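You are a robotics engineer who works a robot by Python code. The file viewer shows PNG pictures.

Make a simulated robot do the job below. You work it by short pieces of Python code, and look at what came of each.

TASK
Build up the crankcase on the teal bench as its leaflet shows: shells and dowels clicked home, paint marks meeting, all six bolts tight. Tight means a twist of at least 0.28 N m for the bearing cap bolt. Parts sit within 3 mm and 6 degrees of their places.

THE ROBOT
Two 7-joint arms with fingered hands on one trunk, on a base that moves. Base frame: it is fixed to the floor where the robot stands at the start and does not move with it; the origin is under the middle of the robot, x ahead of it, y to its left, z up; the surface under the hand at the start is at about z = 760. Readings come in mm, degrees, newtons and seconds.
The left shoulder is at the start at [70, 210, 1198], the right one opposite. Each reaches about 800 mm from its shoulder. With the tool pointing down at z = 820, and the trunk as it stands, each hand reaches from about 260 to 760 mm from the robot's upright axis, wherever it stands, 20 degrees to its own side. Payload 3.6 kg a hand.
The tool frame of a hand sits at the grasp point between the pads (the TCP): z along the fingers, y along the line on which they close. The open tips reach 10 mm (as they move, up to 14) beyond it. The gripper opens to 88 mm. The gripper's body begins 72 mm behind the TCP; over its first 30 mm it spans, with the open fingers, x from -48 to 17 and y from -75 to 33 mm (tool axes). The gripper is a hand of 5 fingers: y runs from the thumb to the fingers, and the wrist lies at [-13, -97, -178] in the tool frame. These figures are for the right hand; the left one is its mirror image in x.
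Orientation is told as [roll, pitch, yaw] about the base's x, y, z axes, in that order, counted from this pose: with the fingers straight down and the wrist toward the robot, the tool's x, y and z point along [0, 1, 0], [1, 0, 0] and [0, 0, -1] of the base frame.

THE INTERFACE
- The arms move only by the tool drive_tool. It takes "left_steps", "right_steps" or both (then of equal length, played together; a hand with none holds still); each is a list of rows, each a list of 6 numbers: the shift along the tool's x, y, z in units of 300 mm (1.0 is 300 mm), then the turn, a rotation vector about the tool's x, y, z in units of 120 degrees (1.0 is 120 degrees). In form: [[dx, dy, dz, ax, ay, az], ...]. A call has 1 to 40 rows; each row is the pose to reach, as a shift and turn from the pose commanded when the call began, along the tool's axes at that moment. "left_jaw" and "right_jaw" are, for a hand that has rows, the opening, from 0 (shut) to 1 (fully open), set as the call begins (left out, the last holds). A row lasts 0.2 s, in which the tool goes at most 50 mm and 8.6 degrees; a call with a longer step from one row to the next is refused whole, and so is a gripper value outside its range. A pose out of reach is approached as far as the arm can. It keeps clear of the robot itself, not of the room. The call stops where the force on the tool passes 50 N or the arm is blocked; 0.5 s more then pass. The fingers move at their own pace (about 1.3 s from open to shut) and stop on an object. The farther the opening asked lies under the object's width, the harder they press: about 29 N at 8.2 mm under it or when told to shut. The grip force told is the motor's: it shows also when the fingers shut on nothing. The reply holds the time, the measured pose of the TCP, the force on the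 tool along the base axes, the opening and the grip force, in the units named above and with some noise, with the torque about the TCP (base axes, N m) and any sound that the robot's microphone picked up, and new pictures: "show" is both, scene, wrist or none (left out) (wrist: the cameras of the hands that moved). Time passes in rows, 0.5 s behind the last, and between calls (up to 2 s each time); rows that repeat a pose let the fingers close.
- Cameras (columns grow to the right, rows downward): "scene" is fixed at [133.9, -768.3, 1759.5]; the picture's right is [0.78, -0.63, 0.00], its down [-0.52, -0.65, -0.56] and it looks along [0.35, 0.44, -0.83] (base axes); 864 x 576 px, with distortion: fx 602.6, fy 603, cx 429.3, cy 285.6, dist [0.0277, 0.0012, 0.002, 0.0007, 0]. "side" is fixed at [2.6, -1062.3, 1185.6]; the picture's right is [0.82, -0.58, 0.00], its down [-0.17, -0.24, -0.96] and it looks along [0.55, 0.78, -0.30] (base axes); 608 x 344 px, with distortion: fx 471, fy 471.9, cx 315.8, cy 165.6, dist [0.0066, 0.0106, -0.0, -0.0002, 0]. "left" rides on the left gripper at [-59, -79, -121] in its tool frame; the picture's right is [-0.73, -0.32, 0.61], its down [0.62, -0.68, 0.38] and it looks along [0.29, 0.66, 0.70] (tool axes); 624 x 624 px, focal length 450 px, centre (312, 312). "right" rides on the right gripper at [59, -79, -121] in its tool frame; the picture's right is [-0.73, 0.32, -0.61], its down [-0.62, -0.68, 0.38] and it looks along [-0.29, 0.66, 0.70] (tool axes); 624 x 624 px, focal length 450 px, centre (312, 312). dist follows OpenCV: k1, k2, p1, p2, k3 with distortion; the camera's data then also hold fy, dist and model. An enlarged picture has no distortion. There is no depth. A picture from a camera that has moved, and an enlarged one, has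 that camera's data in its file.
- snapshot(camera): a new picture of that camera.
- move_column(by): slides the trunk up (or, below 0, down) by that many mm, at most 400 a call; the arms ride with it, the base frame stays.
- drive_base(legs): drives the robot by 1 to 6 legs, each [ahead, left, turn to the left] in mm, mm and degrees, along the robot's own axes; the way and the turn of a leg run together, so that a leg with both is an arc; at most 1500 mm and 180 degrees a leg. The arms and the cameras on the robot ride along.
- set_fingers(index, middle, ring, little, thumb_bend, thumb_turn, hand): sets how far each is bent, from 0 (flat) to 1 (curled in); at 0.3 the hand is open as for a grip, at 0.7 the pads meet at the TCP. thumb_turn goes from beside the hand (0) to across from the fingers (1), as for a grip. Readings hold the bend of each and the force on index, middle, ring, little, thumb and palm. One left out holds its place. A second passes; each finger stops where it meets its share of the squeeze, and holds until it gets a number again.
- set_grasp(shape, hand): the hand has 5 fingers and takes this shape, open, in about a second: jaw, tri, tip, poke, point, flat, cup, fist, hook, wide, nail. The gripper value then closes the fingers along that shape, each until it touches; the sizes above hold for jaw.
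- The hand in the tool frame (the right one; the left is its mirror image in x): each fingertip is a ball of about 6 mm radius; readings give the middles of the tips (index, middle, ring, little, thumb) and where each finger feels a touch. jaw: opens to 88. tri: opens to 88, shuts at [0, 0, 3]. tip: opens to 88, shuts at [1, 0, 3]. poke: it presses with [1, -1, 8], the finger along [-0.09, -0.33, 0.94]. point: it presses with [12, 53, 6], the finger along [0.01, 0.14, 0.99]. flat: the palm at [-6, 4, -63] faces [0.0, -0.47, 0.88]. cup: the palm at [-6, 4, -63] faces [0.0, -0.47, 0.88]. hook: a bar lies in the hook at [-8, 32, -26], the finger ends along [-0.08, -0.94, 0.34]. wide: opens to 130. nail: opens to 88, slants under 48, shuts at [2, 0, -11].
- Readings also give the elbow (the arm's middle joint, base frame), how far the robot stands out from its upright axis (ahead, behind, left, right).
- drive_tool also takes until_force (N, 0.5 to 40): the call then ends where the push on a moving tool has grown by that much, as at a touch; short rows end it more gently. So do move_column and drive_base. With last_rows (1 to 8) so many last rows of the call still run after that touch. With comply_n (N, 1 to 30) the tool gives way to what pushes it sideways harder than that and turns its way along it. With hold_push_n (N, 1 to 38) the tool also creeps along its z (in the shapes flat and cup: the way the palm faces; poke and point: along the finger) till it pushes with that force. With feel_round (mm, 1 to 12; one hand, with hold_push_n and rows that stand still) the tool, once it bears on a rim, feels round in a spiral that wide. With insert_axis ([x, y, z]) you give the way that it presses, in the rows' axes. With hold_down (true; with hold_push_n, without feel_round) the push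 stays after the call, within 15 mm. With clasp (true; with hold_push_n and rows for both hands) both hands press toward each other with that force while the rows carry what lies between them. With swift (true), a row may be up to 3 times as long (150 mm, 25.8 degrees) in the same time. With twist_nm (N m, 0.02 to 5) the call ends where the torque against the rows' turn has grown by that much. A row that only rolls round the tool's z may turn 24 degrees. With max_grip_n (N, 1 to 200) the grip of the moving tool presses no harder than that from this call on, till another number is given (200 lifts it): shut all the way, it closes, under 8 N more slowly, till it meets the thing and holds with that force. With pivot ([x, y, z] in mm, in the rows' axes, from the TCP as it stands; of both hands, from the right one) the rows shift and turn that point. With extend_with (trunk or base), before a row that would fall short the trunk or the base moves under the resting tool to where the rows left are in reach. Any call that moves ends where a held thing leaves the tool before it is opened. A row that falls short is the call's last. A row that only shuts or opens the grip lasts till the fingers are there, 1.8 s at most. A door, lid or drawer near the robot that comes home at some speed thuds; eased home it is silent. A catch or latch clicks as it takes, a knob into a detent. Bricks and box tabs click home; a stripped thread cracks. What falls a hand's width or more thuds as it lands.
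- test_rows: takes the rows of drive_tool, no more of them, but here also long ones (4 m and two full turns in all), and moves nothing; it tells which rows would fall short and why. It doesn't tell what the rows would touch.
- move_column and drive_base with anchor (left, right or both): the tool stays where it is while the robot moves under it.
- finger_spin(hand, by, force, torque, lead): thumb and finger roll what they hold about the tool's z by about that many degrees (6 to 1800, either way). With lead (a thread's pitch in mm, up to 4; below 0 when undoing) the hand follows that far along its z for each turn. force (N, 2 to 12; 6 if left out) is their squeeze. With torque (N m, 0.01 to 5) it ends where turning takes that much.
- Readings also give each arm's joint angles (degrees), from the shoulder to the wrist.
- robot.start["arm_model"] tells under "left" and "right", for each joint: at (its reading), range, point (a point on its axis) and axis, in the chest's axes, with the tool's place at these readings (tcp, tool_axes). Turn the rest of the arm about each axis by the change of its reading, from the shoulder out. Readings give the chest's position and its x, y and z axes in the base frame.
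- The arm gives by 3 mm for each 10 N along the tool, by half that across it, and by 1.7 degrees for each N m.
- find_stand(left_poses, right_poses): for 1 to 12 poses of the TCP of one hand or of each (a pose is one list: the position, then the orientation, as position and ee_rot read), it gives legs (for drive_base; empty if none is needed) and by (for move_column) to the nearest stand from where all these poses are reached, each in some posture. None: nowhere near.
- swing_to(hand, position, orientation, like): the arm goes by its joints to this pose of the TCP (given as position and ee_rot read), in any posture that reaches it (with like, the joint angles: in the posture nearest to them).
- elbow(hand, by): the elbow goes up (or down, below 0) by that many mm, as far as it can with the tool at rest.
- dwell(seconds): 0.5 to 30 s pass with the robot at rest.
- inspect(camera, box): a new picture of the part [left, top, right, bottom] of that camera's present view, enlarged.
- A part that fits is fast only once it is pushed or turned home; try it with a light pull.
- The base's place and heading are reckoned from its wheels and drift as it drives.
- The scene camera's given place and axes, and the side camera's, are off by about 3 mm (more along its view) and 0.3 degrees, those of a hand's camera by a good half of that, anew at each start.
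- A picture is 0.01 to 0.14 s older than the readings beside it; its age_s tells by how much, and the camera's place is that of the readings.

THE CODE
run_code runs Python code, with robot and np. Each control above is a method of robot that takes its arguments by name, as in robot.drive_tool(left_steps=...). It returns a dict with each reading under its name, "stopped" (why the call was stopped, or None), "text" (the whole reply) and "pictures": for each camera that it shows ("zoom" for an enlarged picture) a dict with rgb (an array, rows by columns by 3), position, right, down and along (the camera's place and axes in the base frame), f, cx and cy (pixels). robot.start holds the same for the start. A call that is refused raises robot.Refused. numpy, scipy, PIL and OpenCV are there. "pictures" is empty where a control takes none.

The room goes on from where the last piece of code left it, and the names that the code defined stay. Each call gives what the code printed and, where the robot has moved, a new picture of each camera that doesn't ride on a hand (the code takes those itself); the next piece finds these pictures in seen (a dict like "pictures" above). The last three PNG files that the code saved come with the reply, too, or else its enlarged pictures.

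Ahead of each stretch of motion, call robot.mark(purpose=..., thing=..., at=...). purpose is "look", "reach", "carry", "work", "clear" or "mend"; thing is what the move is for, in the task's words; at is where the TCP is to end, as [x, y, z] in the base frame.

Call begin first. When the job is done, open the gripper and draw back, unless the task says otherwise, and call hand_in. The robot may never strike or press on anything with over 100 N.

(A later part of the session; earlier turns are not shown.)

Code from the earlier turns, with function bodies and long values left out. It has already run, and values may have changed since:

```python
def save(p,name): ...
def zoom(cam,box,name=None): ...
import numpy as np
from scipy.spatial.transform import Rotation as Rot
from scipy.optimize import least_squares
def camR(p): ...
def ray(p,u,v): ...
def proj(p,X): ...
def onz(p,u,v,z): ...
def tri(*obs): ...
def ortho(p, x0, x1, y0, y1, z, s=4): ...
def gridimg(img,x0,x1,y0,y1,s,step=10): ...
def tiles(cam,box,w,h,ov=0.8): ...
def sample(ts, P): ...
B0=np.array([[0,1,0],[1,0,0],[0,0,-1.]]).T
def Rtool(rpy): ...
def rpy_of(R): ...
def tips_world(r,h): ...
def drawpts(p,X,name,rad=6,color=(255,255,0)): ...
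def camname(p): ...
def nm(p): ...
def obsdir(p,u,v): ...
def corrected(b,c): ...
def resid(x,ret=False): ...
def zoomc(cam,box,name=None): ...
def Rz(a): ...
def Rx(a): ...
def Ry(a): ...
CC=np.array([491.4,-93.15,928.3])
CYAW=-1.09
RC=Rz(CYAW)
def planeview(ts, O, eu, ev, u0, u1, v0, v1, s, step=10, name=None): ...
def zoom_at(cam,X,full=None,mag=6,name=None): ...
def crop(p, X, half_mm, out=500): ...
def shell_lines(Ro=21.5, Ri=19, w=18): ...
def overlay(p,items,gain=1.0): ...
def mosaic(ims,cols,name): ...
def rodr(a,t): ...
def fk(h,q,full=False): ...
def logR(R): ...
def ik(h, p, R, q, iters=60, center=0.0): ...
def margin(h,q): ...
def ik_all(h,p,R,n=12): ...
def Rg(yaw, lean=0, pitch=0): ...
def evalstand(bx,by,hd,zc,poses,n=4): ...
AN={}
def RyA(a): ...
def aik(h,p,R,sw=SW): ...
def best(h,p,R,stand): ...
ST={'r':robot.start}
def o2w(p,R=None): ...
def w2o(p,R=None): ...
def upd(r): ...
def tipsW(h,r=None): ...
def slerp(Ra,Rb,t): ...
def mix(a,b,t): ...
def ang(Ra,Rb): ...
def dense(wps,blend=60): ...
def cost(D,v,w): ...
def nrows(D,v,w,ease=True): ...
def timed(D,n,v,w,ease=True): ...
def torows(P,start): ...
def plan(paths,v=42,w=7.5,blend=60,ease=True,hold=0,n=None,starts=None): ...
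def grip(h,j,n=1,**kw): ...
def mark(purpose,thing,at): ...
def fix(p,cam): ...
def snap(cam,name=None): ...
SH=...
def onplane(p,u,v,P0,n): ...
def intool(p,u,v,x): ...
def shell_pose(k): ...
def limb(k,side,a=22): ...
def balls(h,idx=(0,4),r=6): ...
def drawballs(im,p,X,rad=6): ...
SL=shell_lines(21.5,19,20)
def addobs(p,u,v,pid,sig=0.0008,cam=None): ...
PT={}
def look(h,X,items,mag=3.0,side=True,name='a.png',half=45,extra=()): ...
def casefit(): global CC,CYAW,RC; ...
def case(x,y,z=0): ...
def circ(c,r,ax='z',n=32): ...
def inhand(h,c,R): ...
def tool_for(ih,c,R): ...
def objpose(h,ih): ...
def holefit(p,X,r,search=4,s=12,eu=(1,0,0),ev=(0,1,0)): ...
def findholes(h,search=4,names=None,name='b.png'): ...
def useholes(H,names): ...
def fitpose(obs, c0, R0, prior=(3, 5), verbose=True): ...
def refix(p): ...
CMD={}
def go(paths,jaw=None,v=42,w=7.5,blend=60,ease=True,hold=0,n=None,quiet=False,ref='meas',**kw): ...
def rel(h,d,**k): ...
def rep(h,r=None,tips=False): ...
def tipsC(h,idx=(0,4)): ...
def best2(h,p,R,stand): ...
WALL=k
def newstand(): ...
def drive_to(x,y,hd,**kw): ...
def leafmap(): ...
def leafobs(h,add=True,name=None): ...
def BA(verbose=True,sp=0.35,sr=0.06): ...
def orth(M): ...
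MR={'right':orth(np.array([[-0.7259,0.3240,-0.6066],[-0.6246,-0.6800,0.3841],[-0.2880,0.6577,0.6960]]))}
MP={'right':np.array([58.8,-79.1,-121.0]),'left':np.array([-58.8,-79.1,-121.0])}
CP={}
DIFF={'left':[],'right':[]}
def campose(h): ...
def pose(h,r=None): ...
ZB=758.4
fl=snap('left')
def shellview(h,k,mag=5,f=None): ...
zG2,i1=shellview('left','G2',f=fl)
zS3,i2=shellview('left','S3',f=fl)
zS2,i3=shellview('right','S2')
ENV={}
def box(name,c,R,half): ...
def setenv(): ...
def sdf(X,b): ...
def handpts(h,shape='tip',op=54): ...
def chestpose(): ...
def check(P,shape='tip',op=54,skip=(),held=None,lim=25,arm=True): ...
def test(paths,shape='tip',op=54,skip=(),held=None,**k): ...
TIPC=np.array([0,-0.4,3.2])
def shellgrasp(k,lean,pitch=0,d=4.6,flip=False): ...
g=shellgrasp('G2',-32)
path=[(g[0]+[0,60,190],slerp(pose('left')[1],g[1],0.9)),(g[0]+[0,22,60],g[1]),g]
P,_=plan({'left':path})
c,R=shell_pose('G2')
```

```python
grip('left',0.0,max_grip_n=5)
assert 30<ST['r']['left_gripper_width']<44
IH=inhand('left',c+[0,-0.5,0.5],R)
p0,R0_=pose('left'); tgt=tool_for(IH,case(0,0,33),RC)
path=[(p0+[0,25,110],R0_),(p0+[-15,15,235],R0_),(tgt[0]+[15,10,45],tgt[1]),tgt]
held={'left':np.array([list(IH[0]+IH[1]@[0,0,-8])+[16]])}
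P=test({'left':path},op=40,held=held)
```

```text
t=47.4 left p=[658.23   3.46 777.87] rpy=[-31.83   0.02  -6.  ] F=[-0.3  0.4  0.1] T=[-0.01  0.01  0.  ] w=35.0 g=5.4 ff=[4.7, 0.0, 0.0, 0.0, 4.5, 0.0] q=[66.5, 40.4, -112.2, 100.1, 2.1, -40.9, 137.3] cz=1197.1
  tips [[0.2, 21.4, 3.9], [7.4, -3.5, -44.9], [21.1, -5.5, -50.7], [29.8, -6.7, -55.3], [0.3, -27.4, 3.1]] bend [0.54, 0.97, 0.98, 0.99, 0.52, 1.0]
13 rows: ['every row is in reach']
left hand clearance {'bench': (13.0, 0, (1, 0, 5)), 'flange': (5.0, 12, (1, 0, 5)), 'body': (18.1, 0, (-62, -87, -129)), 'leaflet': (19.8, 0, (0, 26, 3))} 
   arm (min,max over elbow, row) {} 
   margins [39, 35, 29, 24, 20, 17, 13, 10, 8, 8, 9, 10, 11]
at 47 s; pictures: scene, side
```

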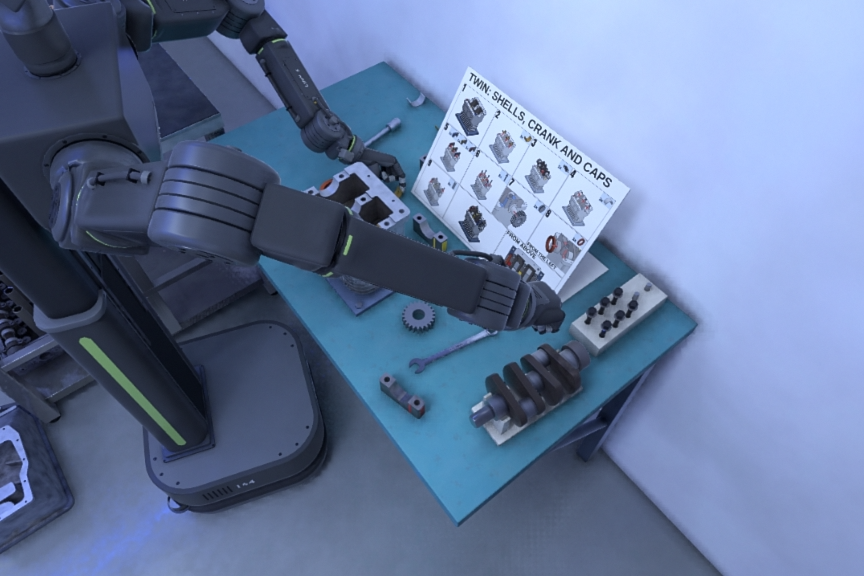

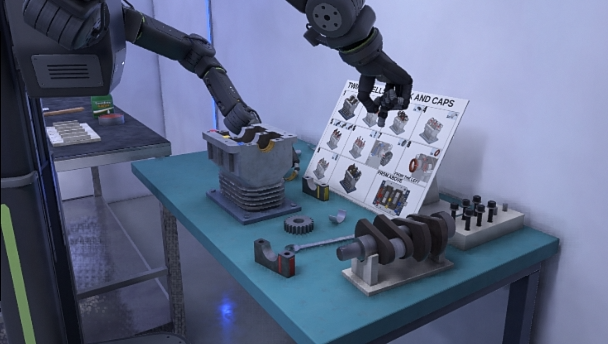

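```python
V0=look('left',c,[(SL,c,R)],mag=2.8,side=('side',),name='b.png')
mark('carry','lower shell',tgt[0])
go({'left':path},ref='cmd'); rep('left',tips=True)
c,R=objpose('left',IH)
H=findholes('left',name='c.png')
zs=zoom_at('left',c+[0,0,-8],None,3.2); s_=crop(zoom_at('side',c),c+[0,0,-8],35,624)
mosaic([overlay(zs,[(SL,c,R)]),overlay(s_,[(SL,c,R)],1.4)],2,'a.png')
```

```text
t=50.6 left p=[492.37 -92.06 960.06] rpy=[-32.01   0.05  -1.19] F=[ 0.1 -0.1 -1.1] T=[-0.03  0.02  0.02] w=35.7 g=4.8 ff=[5.0, 0.0, 0.0, 0.1, 4.8, 0.0] q=[101.3, 11.7, -119.5, 132.8, 33.0, -81.4, 165.5] cz=1197.0
   err [-0.56  0.5   1.17] 0.19 meas-cmd [-0.56  0.5   1.17] 0.19 rows 13
t=50.6 left p=[492.37 -92.06 960.06] rpy=[-32.01   0.05  -1.19] F=[ 0.1 -0.1 -1.1] T=[-0.03  0.02  0.02] w=35.7 g=4.8 ff=[5.0, 0.0, 0.0, 0.1, 4.8, 0.0] q=[101.3, 11.7, -119.5, 132.8, 33.0, -81.4, 165.5] cz=1197.0
  tips [[0.7, 22.0, 3.1], [6.9, -2.3, -48.3], [20.5, -5.3, -52.8], [30.5, -5.2, -57.6], [-2.1, -27.2, 2.8]] bend [0.55, 0.99, 1.0, 1.0, 0.53, 0.99]
at 51 s; pictures: scene, side, b.png, c.png, a.png
```

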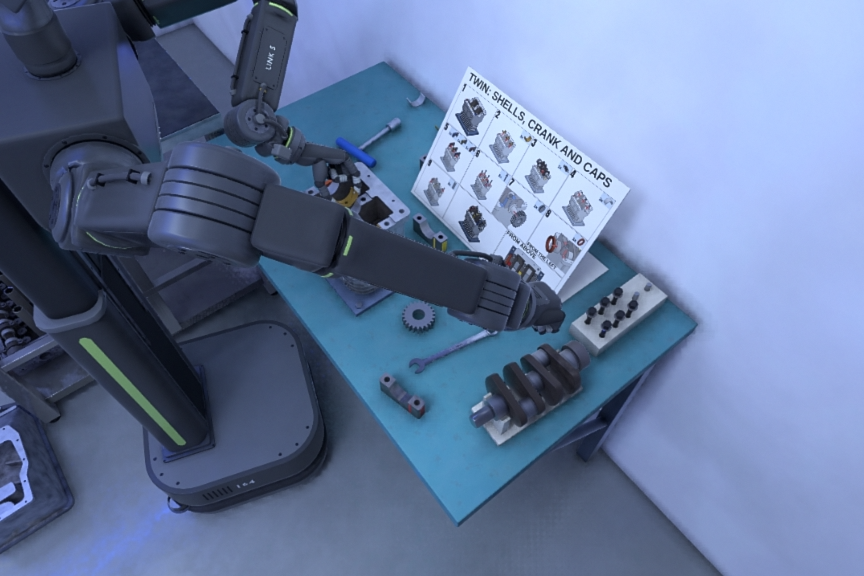

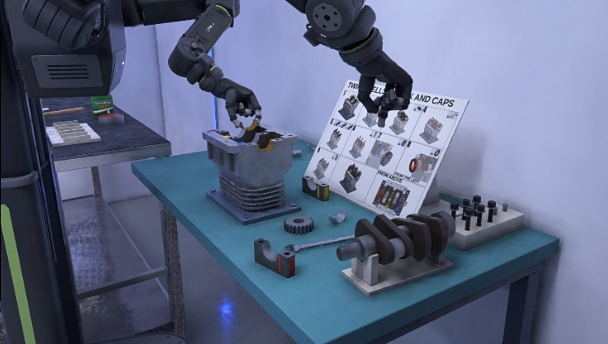

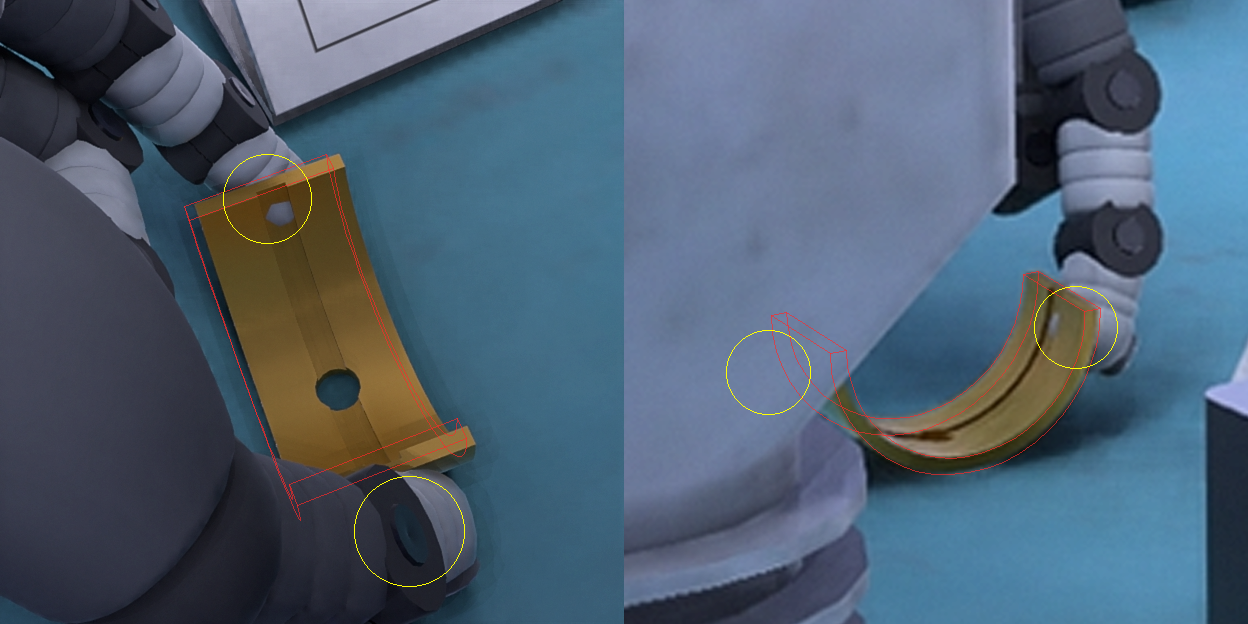

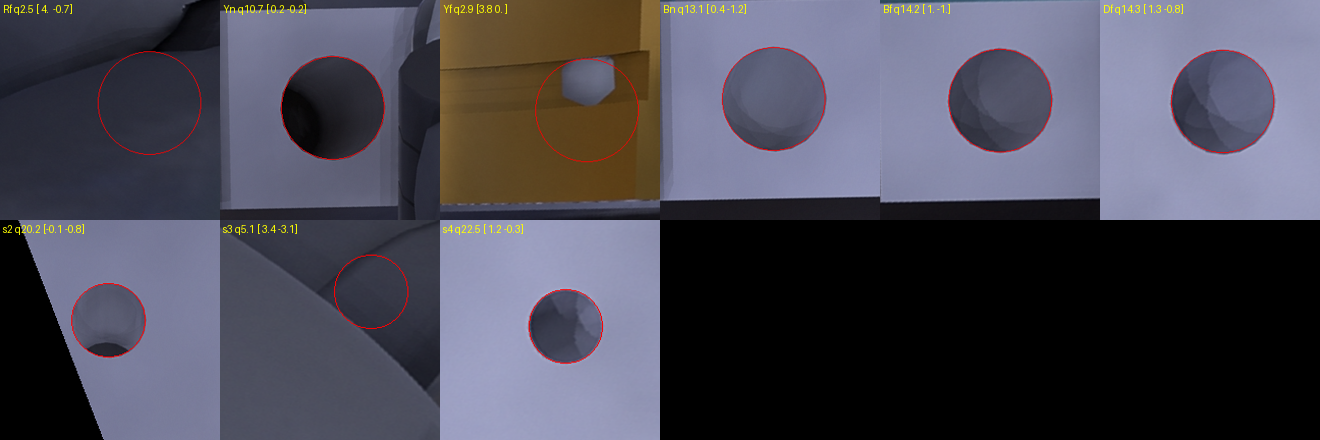

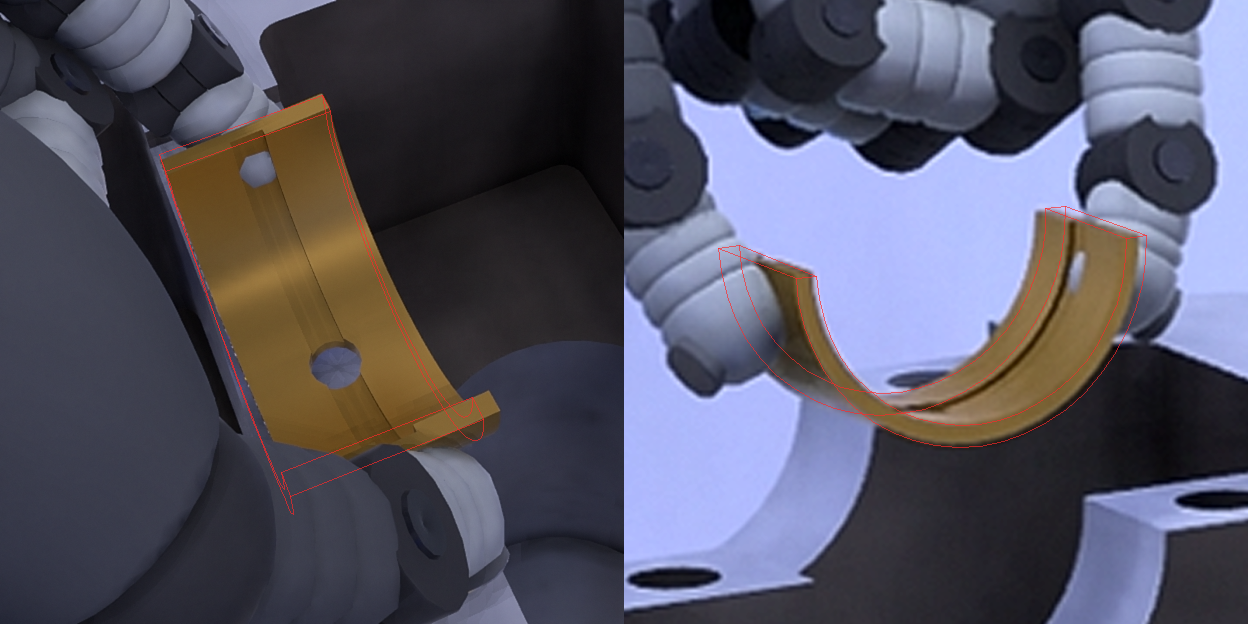

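```python
useholes(H,['Yn','Bn','Bf','Df','s2','s4']); BA(); casefit(); setenv()
zs=refix(zs); s_=refix(s_); c,R=objpose('left',IH)
c2_,R2_=fitpose([(zs,323,94,(21.5,-10,0)),(zs,328,110,(19,-10,0)),(zs,160,159,(21.5,10,0)),(zs,491,391,(-19,-10,0)),(zs,499,409,(-21.5,-10,0)),(zs,335,366,(0,0,-19.8)),
 (s_,412,212,(19,10,0)),(s_,515,238,(21.5,-10,0)),(s_,189,276,(-19,-10,0)),(s_,172,279,(-21.5,-10,0))],c,R)
print((c2_-CC)@RC,tipsC('left'))
IH=inhand('left',c2_,R2_)
low=(c2_[2]-tipsW('left')[[0,4],2].min())+8.6
tgt=tool_for(IH,case(0,0.5,low),RC); print(low,tgt[0],rpy_of(tgt[1]))
P=test({'left':[tgt]},v=8,w=2,skip=('flange','body'))
```

```text
CORR {'scene': array([ 1.89, -3.13, -2.82, -0.46, -0.29, -0.09]), 'side': array([-0.03, -1.43,  0.49,  0.01, -0.01,  0.14]), 'left': array([-1.2 , -1.06,  0.47, -0.03,  0.03, -0.06]), 'right': array([-1.95,  0.18, -2.87, -0.1 , -0.15, -0.1 ])} 
STANDS {0: array([0., 0., 0.]), 1: array([-0.62, -1.71,  0.39])} mean shift [ 0.07  0.31 -0.19] rms 0.16 it 4
worst [('g1b', 'right', 0, 1.32), ('lix', 'scene', 0, 0.86), ('lth', 'side', 0, 0.68), ('g1a', 'right', 0, 0.62), ('g1d', 'side', 0, 0.55)]
  shot left 1 [ 413.7  -77.1 1093.9] [ 0.02  0.22  0.2   0.02 -0.   -0.02]
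  shot left 1 [ 511.7 -124.4 1270.1] [ 0.03  0.18 -0.13  0.03 -0.01 -0.01]
  shot right 1 [ 436.7 -451.4 1151.4] [ 0.31 -0.16  0.02 -0.03 -0.06 -0.04]
case [492.49 -93.52 928.28] -1.18
fit [491.08 -93.52 962.52] [-0.72  0.65  0.81] d [-0.65 -0.25 -0.08 -0.54  0.62  2.04] res [0.19 0.37 0.22 0.35 0.39 0.11 0.08 0.3  0.47 0.13]
[-1.41 -0.03 34.24] [[ 21.73   0.48  28.76]
 [-27.47  -1.69  30.54]]
14.074831750594717 [493.76 -91.47 939.93] [-31.27  -0.58  -3.22]
5 rows: ['every row is in reach']
left hand clearance {} 
   arm (min,max over elbow, row) {} 
   margins [11, 12, 12, 12, 12]
at 51 s; pictures: scene, side
```

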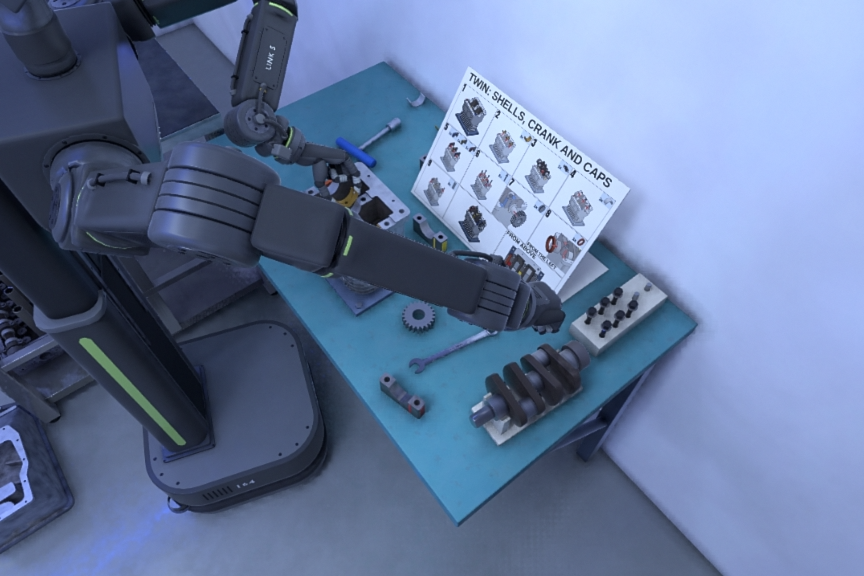

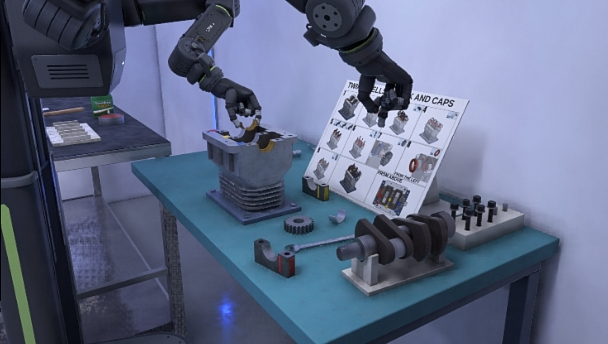

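```python
go({'left':[tgt]},v=8,w=2); print(tipsC('left'),(objpose('left',IH)[0]-CC)@RC)
grip('left',50/88)
c,R=case(0,0,0),RC
V=look('left',c+[0,0,-8],[(SL,c,R)],mag=3,half=40,side=('side',))
```

```text
t=52.2 left p=[493.2  -91.96 939.19] rpy=[-31.1   -0.27  -3.26] F=[-0.1 -0.3  4.7] T=[-0.07  0.07  0.03] w=36.4 g=4.9 ff=[6.2, 0.1, 0.0, 0.1, 8.6, 0.0] q=[99.2, 11.1, -122.7, 131.0, 29.0, -79.4, 164.8] cz=1200.9
   err [-0.56 -0.48 -0.74] 0.36 meas-cmd [-1.14 -0.05  0.42] 0.35 rows 5
[[ 23.01  -0.91   8.63]
 [-26.18   0.37   9.3 ]] [-0.54 -0.   13.33]
t=55.0 left p=[493.36 -91.82 938.7 ] rpy=[-31.02  -0.29  -3.22] F=[0.2 0.2 0.1] T=[0.01 0.   0.02] w=49.9 g=0.0 ff=[0.0, 0.0, 0.0, 0.0, 0.0, 0.0] q=[99.1, 11.2, -122.7, 131.0, 29.0, -79.6, 164.8] cz=1200.8
  tips [[0.0, 31.4, 2.8], [7.1, -3.2, -39.9], [20.7, -5.7, -45.8], [31.0, -7.3, -52.1], [-0.4, -31.8, 1.9]] bend [0.47, 0.93, 0.95, 0.96, 0.47, 1.0]
at 55 s; pictures: scene, side, a.png
```

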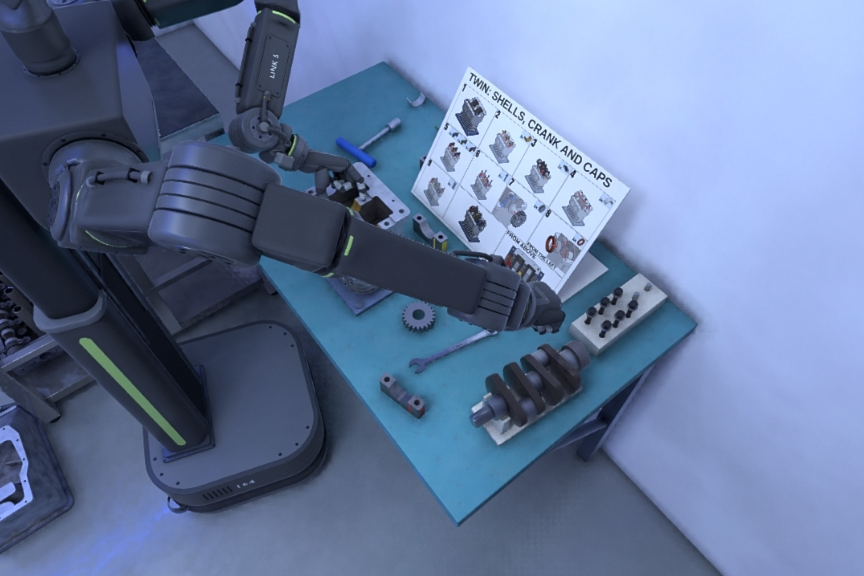

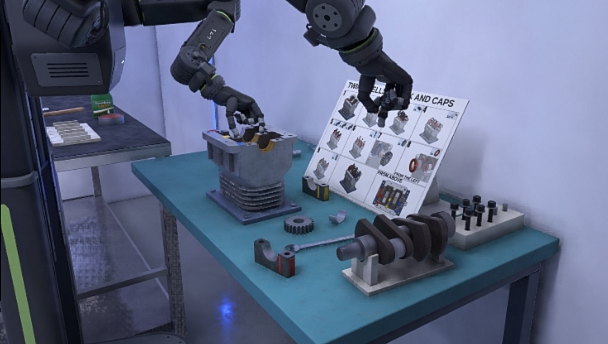

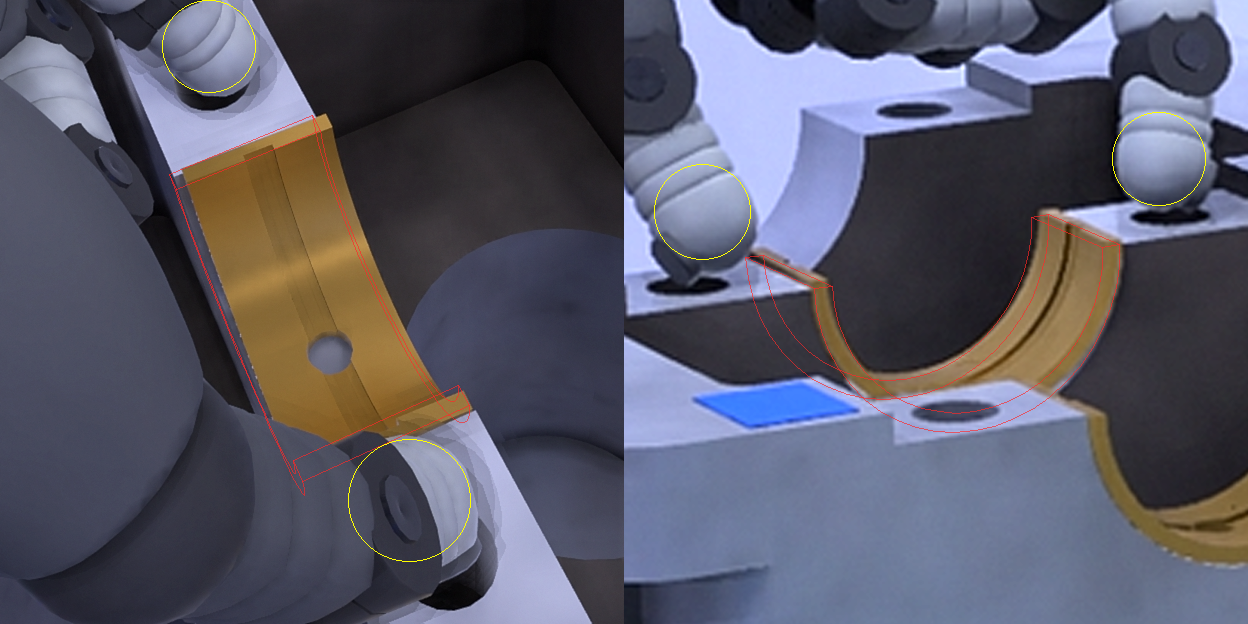

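```python
POKE={'left':np.array([-1,-1,2.]),'right':np.array([1,-1,2.])}
Rp=Rg(CYAW,-19)
pp=case(0.5,-0.5,14)-Rp@POKE['left']; pq=case(0.5,-0.5,-17)-Rp@POKE['left']
P=test({'left':[(pp,Rp),(pq,Rp)]},v=10,w=6,shape='poke',skip=('flange','body'))
mark('work','lower shell',pq)
go({'left':[(pp,Rp)]},v=10,w=6,ease=False,n=2)
upd(robot.set_grasp(shape='poke',hand='left'))
go({'left':[(pq,Rp)]},v=5,ease=False,until_force=12); print(tipsC('left',[0]))
V=look('left',c+[0,0,-8],[(SL,c,R)],mag=3,half=40,side=('side',))
```

```text
7 rows: ['every row is in reach']
left hand clearance {} 
   arm (min,max over elbow, row) {} 
   margins [13, 13, 14, 14, 13, 13, 13]
t=55.9 left p=[493.13 -90.52 942.28] rpy=[-19.    -0.31  -1.16] F=[0.6 1.2 0. ] T=[ 0.01  0.03 -0.01] w=49.9 g=0.1 ff=[0.1, 0.1, 0.0, 0.1, 0.0, 0.0] q=[103.8, 5.0, -119.7, 126.2, 46.8, -81.4, 157.5] cz=1200.8
   err [-0.88  1.93 -1.56] 0.31 meas-cmd [-1.83  2.01 -1.64] 0.09 rows 2
t=59.6 left p=[495.6  -93.99 919.27] rpy=[-19.22   0.23  -1.25] F=[-1.5 -0.3  1.6] T=[-0.01  0.    0.01] w=0.0 g=0.1 ff=[3.5, 0.0, 0.1, 0.0, 0.1, 0.1] q=[100.2, 4.1, -122.5, 123.6, 43.0, -80.1, 158.5] cz=1202.0
   >> heard: snap
   >> stopped in row 6 (left hand): the force on the tool changed by as much as was asked; the commanded pose now lies on the row's line, as far along as the tool got
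   err [ 1.59 -1.54  6.43] 0.32 meas-cmd [ 0. -0.  0.] 0.0 rows 6
[[  1.41  -3.03 -10.74]]
at 60 s; pictures: scene, side, a.png
```

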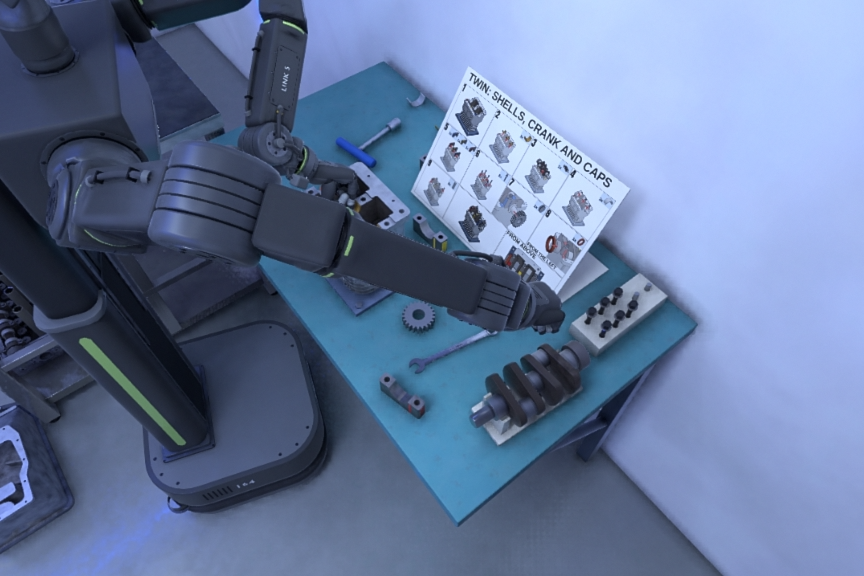

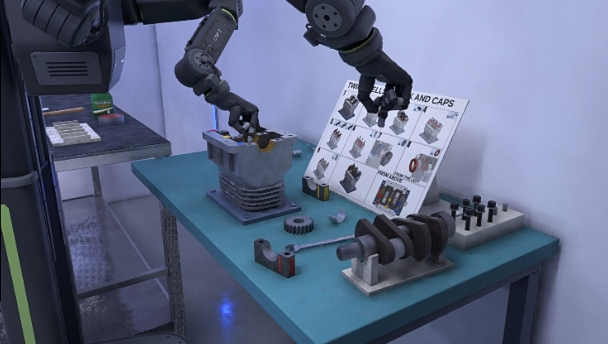

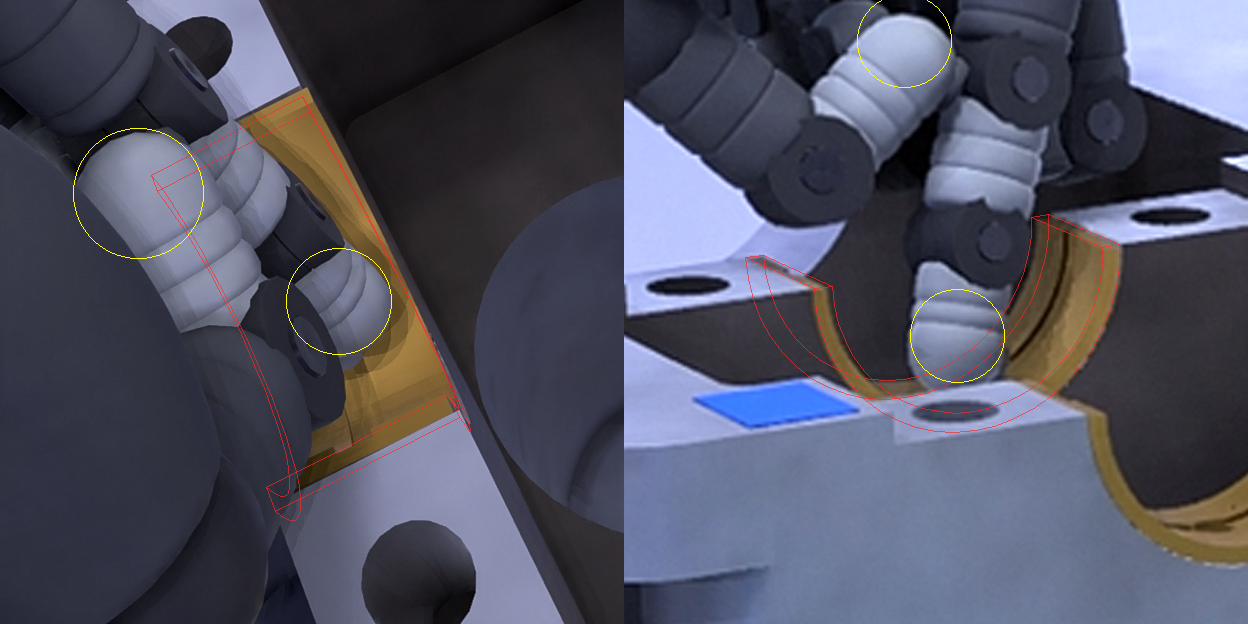

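```python
g=shellgrasp('G3',-10,pitch=2)
p0,R0_=pose('left')
mark('reach','lower shell',g[0])
go({'left':[(p0+[8,12,62],R0_)]},v=30)
upd(robot.set_grasp(shape='tip',hand='left'))
path=[(np.array([660,70,1000.]),slerp(R0_,g[1],0.5)),(g[0]+[-15,15,110],g[1]),(g[0]+[0,4,32],g[1])]
P=test({'left':path+[g]})
```

```text
t=61.1 left p=[504.15 -82.86 980.57] rpy=[-19.14   0.17  -1.18] F=[0.4 0.  0. ] T=[-0.03  0.02  0.  ] w=0.0 g=0.1 ff=[0.0, 0.0, 0.0, 0.0, 0.0, 0.1] q=[110.9, 8.3, -118.5, 128.9, 52.2, -77.6, 155.8] cz=1203.2
   err [ 0.55 -0.87 -0.7 ] 0.12 meas-cmd [ 0.55 -0.87 -0.7 ] 0.12 rows 5
16 rows: ['every row is in reach']
left hand clearance {'wall': (11.9, 15, (-2, 39, -30)), 'bench': (8.4, 15, (0, -33, 3)), 'twrench': (14.9, 15, (0, -35, -12))} 
   arm (min,max over elbow, row) {} 
   margins [14, 13, 12, 12, 13, 17, 22, 26, 29, 34, 36, 41, 45, 47, 40, 35]
at 62 s; pictures: scene, side
```

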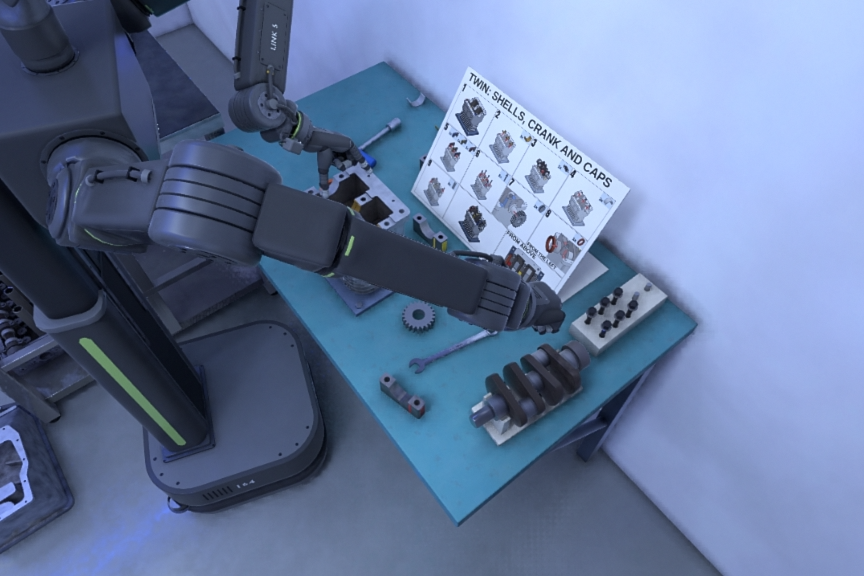

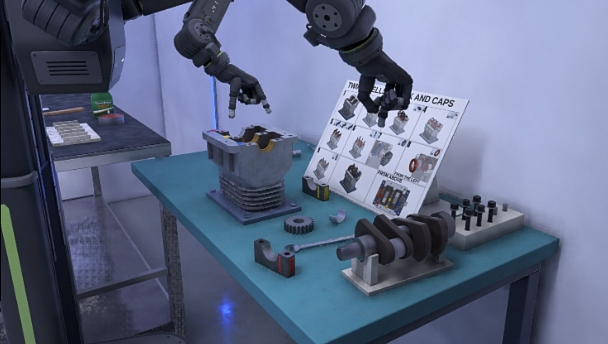

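```python
go({'left':path[:2]+[g]},jaw={'left':53/88},ref='cmd'); rep('left',tips=True)
c,R=shell_pose('G3')
V=look('left',c,[(SL,c,R)],mag=2.6,side=('scene',))
```

```text
t=66.7 left p=[891.94 103.65 779.13] rpy=[-9.93 -2.29 -5.52] F=[-0.5 -0.2  1. ] T=[-0.04  0.02  0.01] w=55.1 g=0.0 ff=[0.1, 0.0, 0.0, 0.0, 0.0, 0.1] q=[73.0, 24.7, -117.3, 40.6, 73.7, -19.7, 59.9] cz=1202.3
   err [1.4  1.43 0.66] 0.31 meas-cmd [1.4  1.43 0.66] 0.31 rows 16
t=66.7 left p=[891.94 103.65 779.13] rpy=[-9.93 -2.29 -5.52] F=[-0.5 -0.2  1. ] T=[-0.04  0.02  0.01] w=55.1 g=0.0 ff=[0.1, 0.0, 0.0, 0.0, 0.0, 0.1] q=[73.0, 24.7, -117.3, 40.6, 73.7, -19.7, 59.9] cz=1202.3
  tips [[0.2, 32.1, 4.0], [6.5, -2.7, -38.8], [20.8, -5.9, -47.0], [31.2, -7.5, -52.1], [-0.6, -32.5, 3.0]] bend [0.45, 0.93, 0.95, 0.96, 0.46, 1.0]
at 67 s; pictures: scene, side, a.png
```

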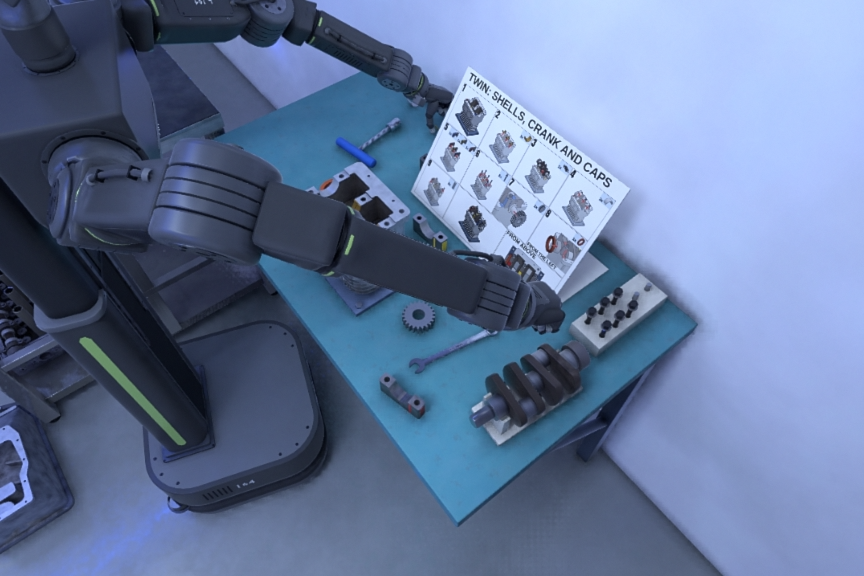

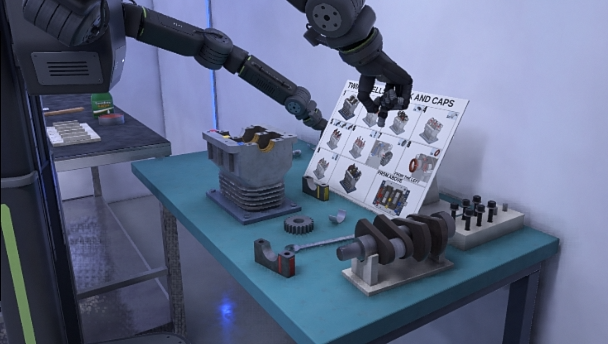

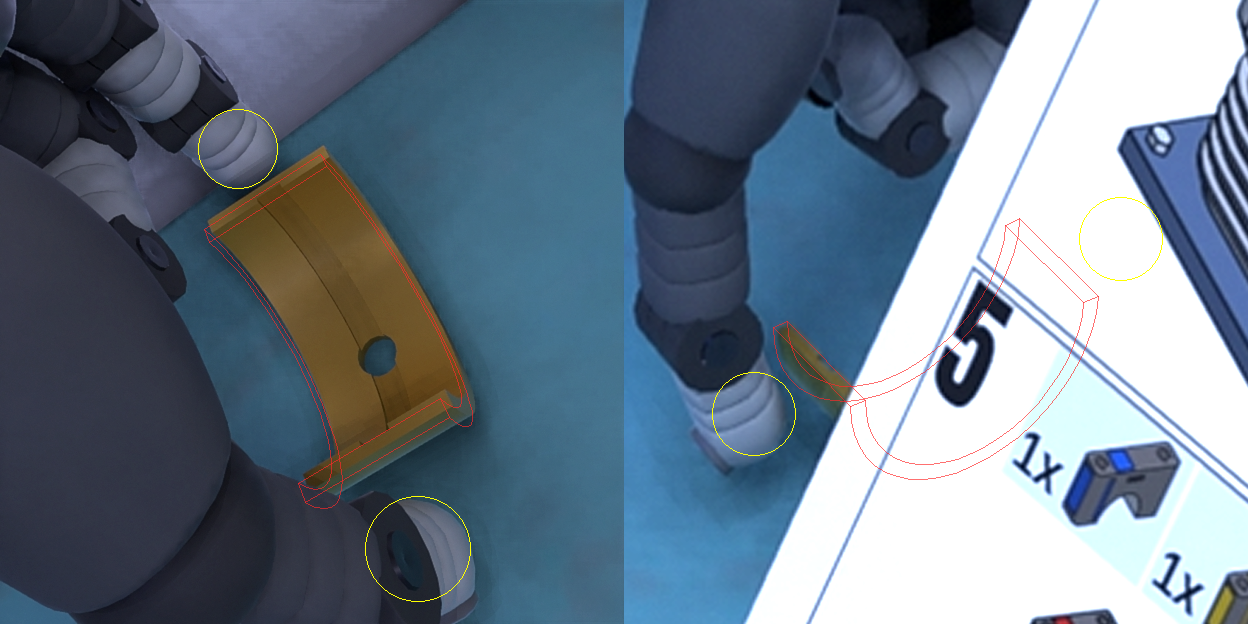

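```python
grip('left',0.0,max_grip_n=5)
assert 30<ST['r']['left_gripper_width']<44
IH=inhand('left',c+[0.6,-0.2,0.3],R)
p0,R0_=pose('left'); tgt=tool_for(IH,case(0,75,33),RC)
path=[(p0+[-10,8,120],R0_),(np.array([690,70,1005.]),R0_),(tgt[0]+[25,10,45],tgt[1]),tgt]
held={'left':np.array([list(IH[0]+IH[1]@[0,0,-8])+[16]])}
P,_=plan({'left':path}); check(P,op=40,held=held)
mark('carry','lower shell',tgt[0])
go({'left':path},ref='cmd'); rep('left',tips=True)
c,R=objpose('left',IH)
H=findholes('left',name='c.png')
zs=zoom_at('left',c+[0,0,-8],None,3.2); s_=crop(zoom_at('side',c),c+[0,0,-8],35,624)
mosaic([overlay(zs,[(SL,c,R)]),overlay(s_,[(SL,c,R)],1.4)],2,'a.png')
```

```text
t=68.3 left p=[892.04 103.71 779.22] rpy=[-9.94 -2.28 -5.54] F=[-0.1 -0.2 -0.1] T=[ 0.01 -0.01  0.  ] w=36.3 g=5.1 ff=[4.6, 0.0, 0.1, 0.0, 4.9, 0.0] q=[73.0, 24.7, -117.3, 40.6, 73.7, -19.7, 59.9] cz=1202.3
  tips [[-0.2, 25.4, 3.7], [7.6, -2.5, -45.3], [20.9, -5.8, -51.1], [30.3, -7.0, -55.5], [0.0, -25.2, 2.8]] bend [0.52, 0.97, 0.98, 0.99, 0.53, 1.0]
left hand clearance {'bench': (13.7, 0, (-1, -1, 7)), 'wall': (15.8, 0, (-2, 35, -30)), 'flange': (5.0, 15, (-1, -1, 7)), 'body': (19.0, 15, (-1, -1, 7))} 
   arm (min,max over elbow, row) {} 
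   margins [42, 48, 44, 39, 36, 31, 28, 23, 20, 17, 13, 9, 7, 6, 7, 7]
t=73.0 left p=[494.55 -17.92 958.24] rpy=[-9.8  -2.51 -1.31] F=[-0.9 -1.  -0.1] T=[ 0.03 -0.01  0.03] w=36.1 g=5.1 ff=[4.6, 0.0, 0.0, 0.0, 4.6, 0.1] q=[116.1, 6.1, -126.5, 136.9, 54.7, -79.5, 159.6] cz=1201.7
   err [-0.55 -1.69 -2.06] 0.32 meas-cmd [-0.55 -1.69 -2.06] 0.32 rows 16
t=73.0 left p=[494.55 -17.92 958.24] rpy=[-9.8  -2.51 -1.31] F=[-0.9 -1.  -0.1] T=[ 0.03 -0.01  0.03] w=36.1 g=5.1 ff=[4.6, 0.0, 0.0, 0.0, 4.6, 0.1] q=[116.1, 6.1, -126.5, 136.9, 54.7, -79.5, 159.6] cz=1201.7
  tips [[0.3, 24.0, 3.5], [7.0, -2.8, -47.8], [21.1, -4.8, -53.8], [30.3, -5.8, -58.3], [0.0, -25.2, 2.8]] bend [0.53, 1.0, 1.0, 1.0, 0.53, 1.0]
at 73 s; pictures: scene, side, c.png, a.png
```

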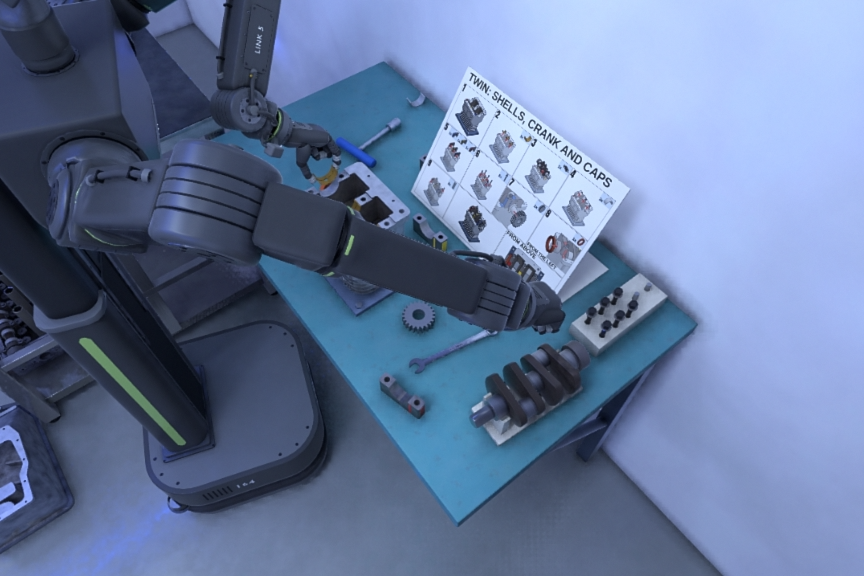

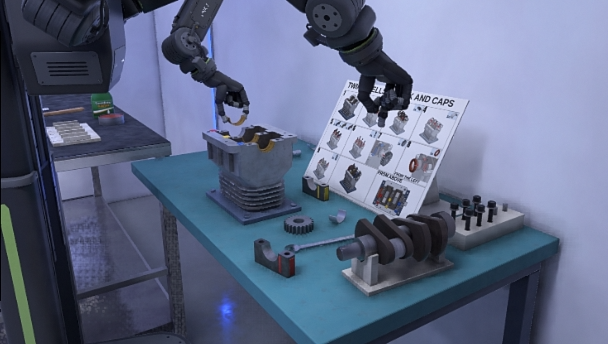

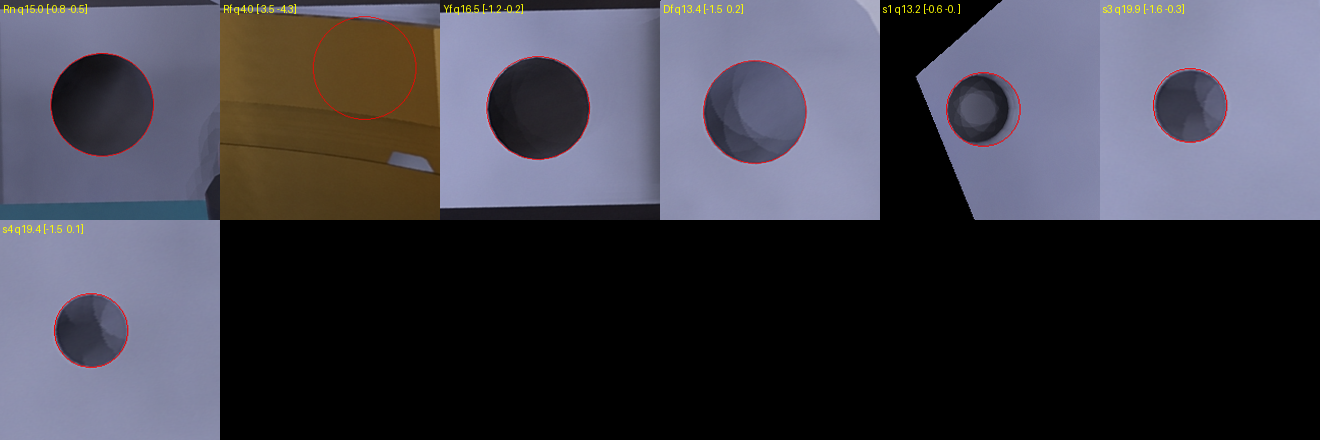

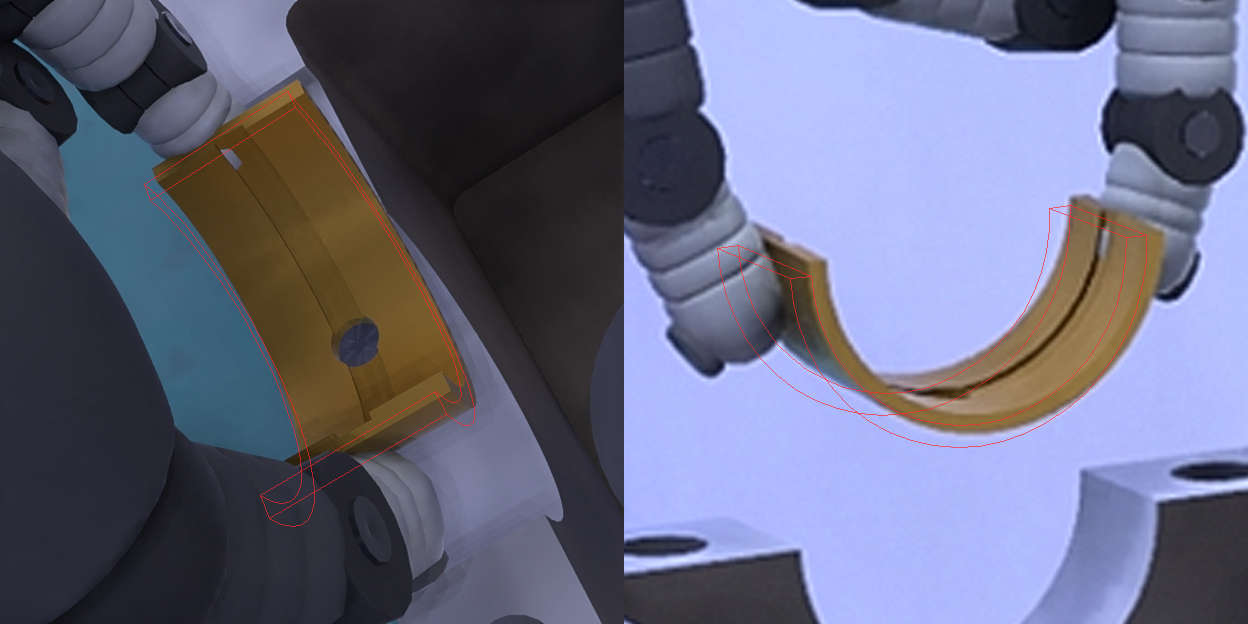

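```python
LOC={}
def localize(h,H,names,sp=1.0,sr=0.12):
    # rigid correction (world) of this hand's present pose, from known points
    p0=o2w(campose(h)[0]); obs=[]
    for k in names:
        z,X,q=H[k][:3]; uv=proj(z,X)[0]; z=refix(z); o,d=ray(z,*uv); obs.append((o,d,PT[k]))
    def f(x):
        Q=Rot.from_rotvec(np.radians(x[3:])).as_matrix(); r=[]
        for o,d,X in obs:
            o2=p0+x[:3]+Q@(o-p0); d2=Q@d; e=X-o2; r+=list((e-d2*(e@d2))/0.15)
        return np.r_[r,x[:3]/sp,x[3:]/sr]
    s=least_squares(f,np.zeros(6),loss='soft_l1'); x=s.x
    LOC[h]=(ST['r']['clock'],p0,x[:3],Rot.from_rotvec(np.radians(x[3:])).as_matrix())
    print('localize',h,x,'res',np.round(np.linalg.norm(f(x)[:-6].reshape(-1,3),axis=1)*0.15,2))
def locfix(h,p,R):
    if h in LOC and LOC[h][0]==ST['r']['clock']:
        _,p0,t,Q=LOC[h]; return p0+t+Q@(p-p0),Q@R
    return p,R
def pose(h,r=None): return locfix(h,*o2w(*campose(h)))
def loc(p):
    q=refix(p)
    if p['cam'] in('left','right'):
        pos,Rt=locfix(p['cam'],q['position'],camR(q).T); q['position']=pos; q['right'],q['down'],q['along']=Rt.T
    return q
nm_=['Rn','Yf','Df','s1','s3','s4']
useholes(H,nm_); BA(sp=0.6,sr=0.08); casefit(); setenv(); localize('left',H,nm_); print(DIFF['left'][-1], o2w(CMD['left'][0])-pose('left')[0])
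zs=loc(zs); s_=loc(s_); c,R=objpose('left',IH)
c2_,R2_=fitpose([(zs,300,80,(21.5,-10,0)),(zs,304,96,(19,-10,0)),(zs,153,169,(21.5,10,0)),(zs,160,185,(19,10,0)),(zs,443,372,(-19,-10,0)),(zs,451,392,(-21.5,-10,0)),(zs,355,341,(0,0,-19.8)),
 (s_,446,199,(19,10,0)),(s_,540,232,(21.5,-10,0)),(s_,202,260,(-19,-10,0)),(s_,185,263,(-21.5,-10,0))],c,R)
print((c2_-CC)@RC,tipsC('left'))
```

```text
CORR {'scene': array([ 2.01, -2.85, -2.78, -0.48, -0.29, -0.06]), 'side': array([ 0.34, -1.27,  0.48, -0.  ,  0.01,  0.16]), 'left': array([-1.08, -1.09,  0.2 , -0.  ,  0.07, -0.03]), 'right': array([-1.64, -0.04, -2.84, -0.08, -0.11, -0.06])} 
STANDS {0: array([0., 0., 0.]), 1: array([-0.24, -1.37,  0.37])} mean shift [ 0.07  0.12 -0.06] rms 0.15 it 6
worst [('g1b', 'right', 0, 1.17), ('lix', 'scene', 0, 0.77), ('lth', 'side', 0, 0.65), ('g1d', 'side', 0, 0.57), ('g1a', 'right', 0, 0.51)]
  shot left 1 [ 409.3  -54.4 1083.9] [-0.5  -0.3  -0.12 -0.02  0.03  0.02]
  shot left 1 [ 413.7  -77.1 1093.9] [ 0.28  0.43  0.36  0.03 -0.02 -0.02]
  shot left 1 [ 511.7 -124.4 1270.1] [ 0.17  0.33 -0.22  0.03 -0.02 -0.02]
  shot right 1 [ 436.7 -451.4 1151.4] [ 0.46 -0.21 -0.02 -0.03 -0.05 -0.03]
case [492.43 -93.53 928.24] -1.15
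localize left [ 0.33  0.26  0.59 -0.   -0.02  0.03] res [0.03 0.02 0.01 0.01 0.04 0.02]
[ 0.04  0.53 -2.08  0.04 -0.21  0.2 ] [0.22 1.43 1.47]
fit [495.   -21.47 960.58] [ 2.19  1.7  -1.57] d [ 0.83 -1.67  0.78  2.1   1.9  -0.24] res [0.19 0.25 0.04 0.17 0.26 0.12 0.52 0.22 0.09 0.29 0.19]
[ 1.12 72.09 32.34] [[ 25.42  75.71  28.15]
 [-23.76  75.66  26.71]]
at 73 s; pictures: none, as the robot has not moved
```

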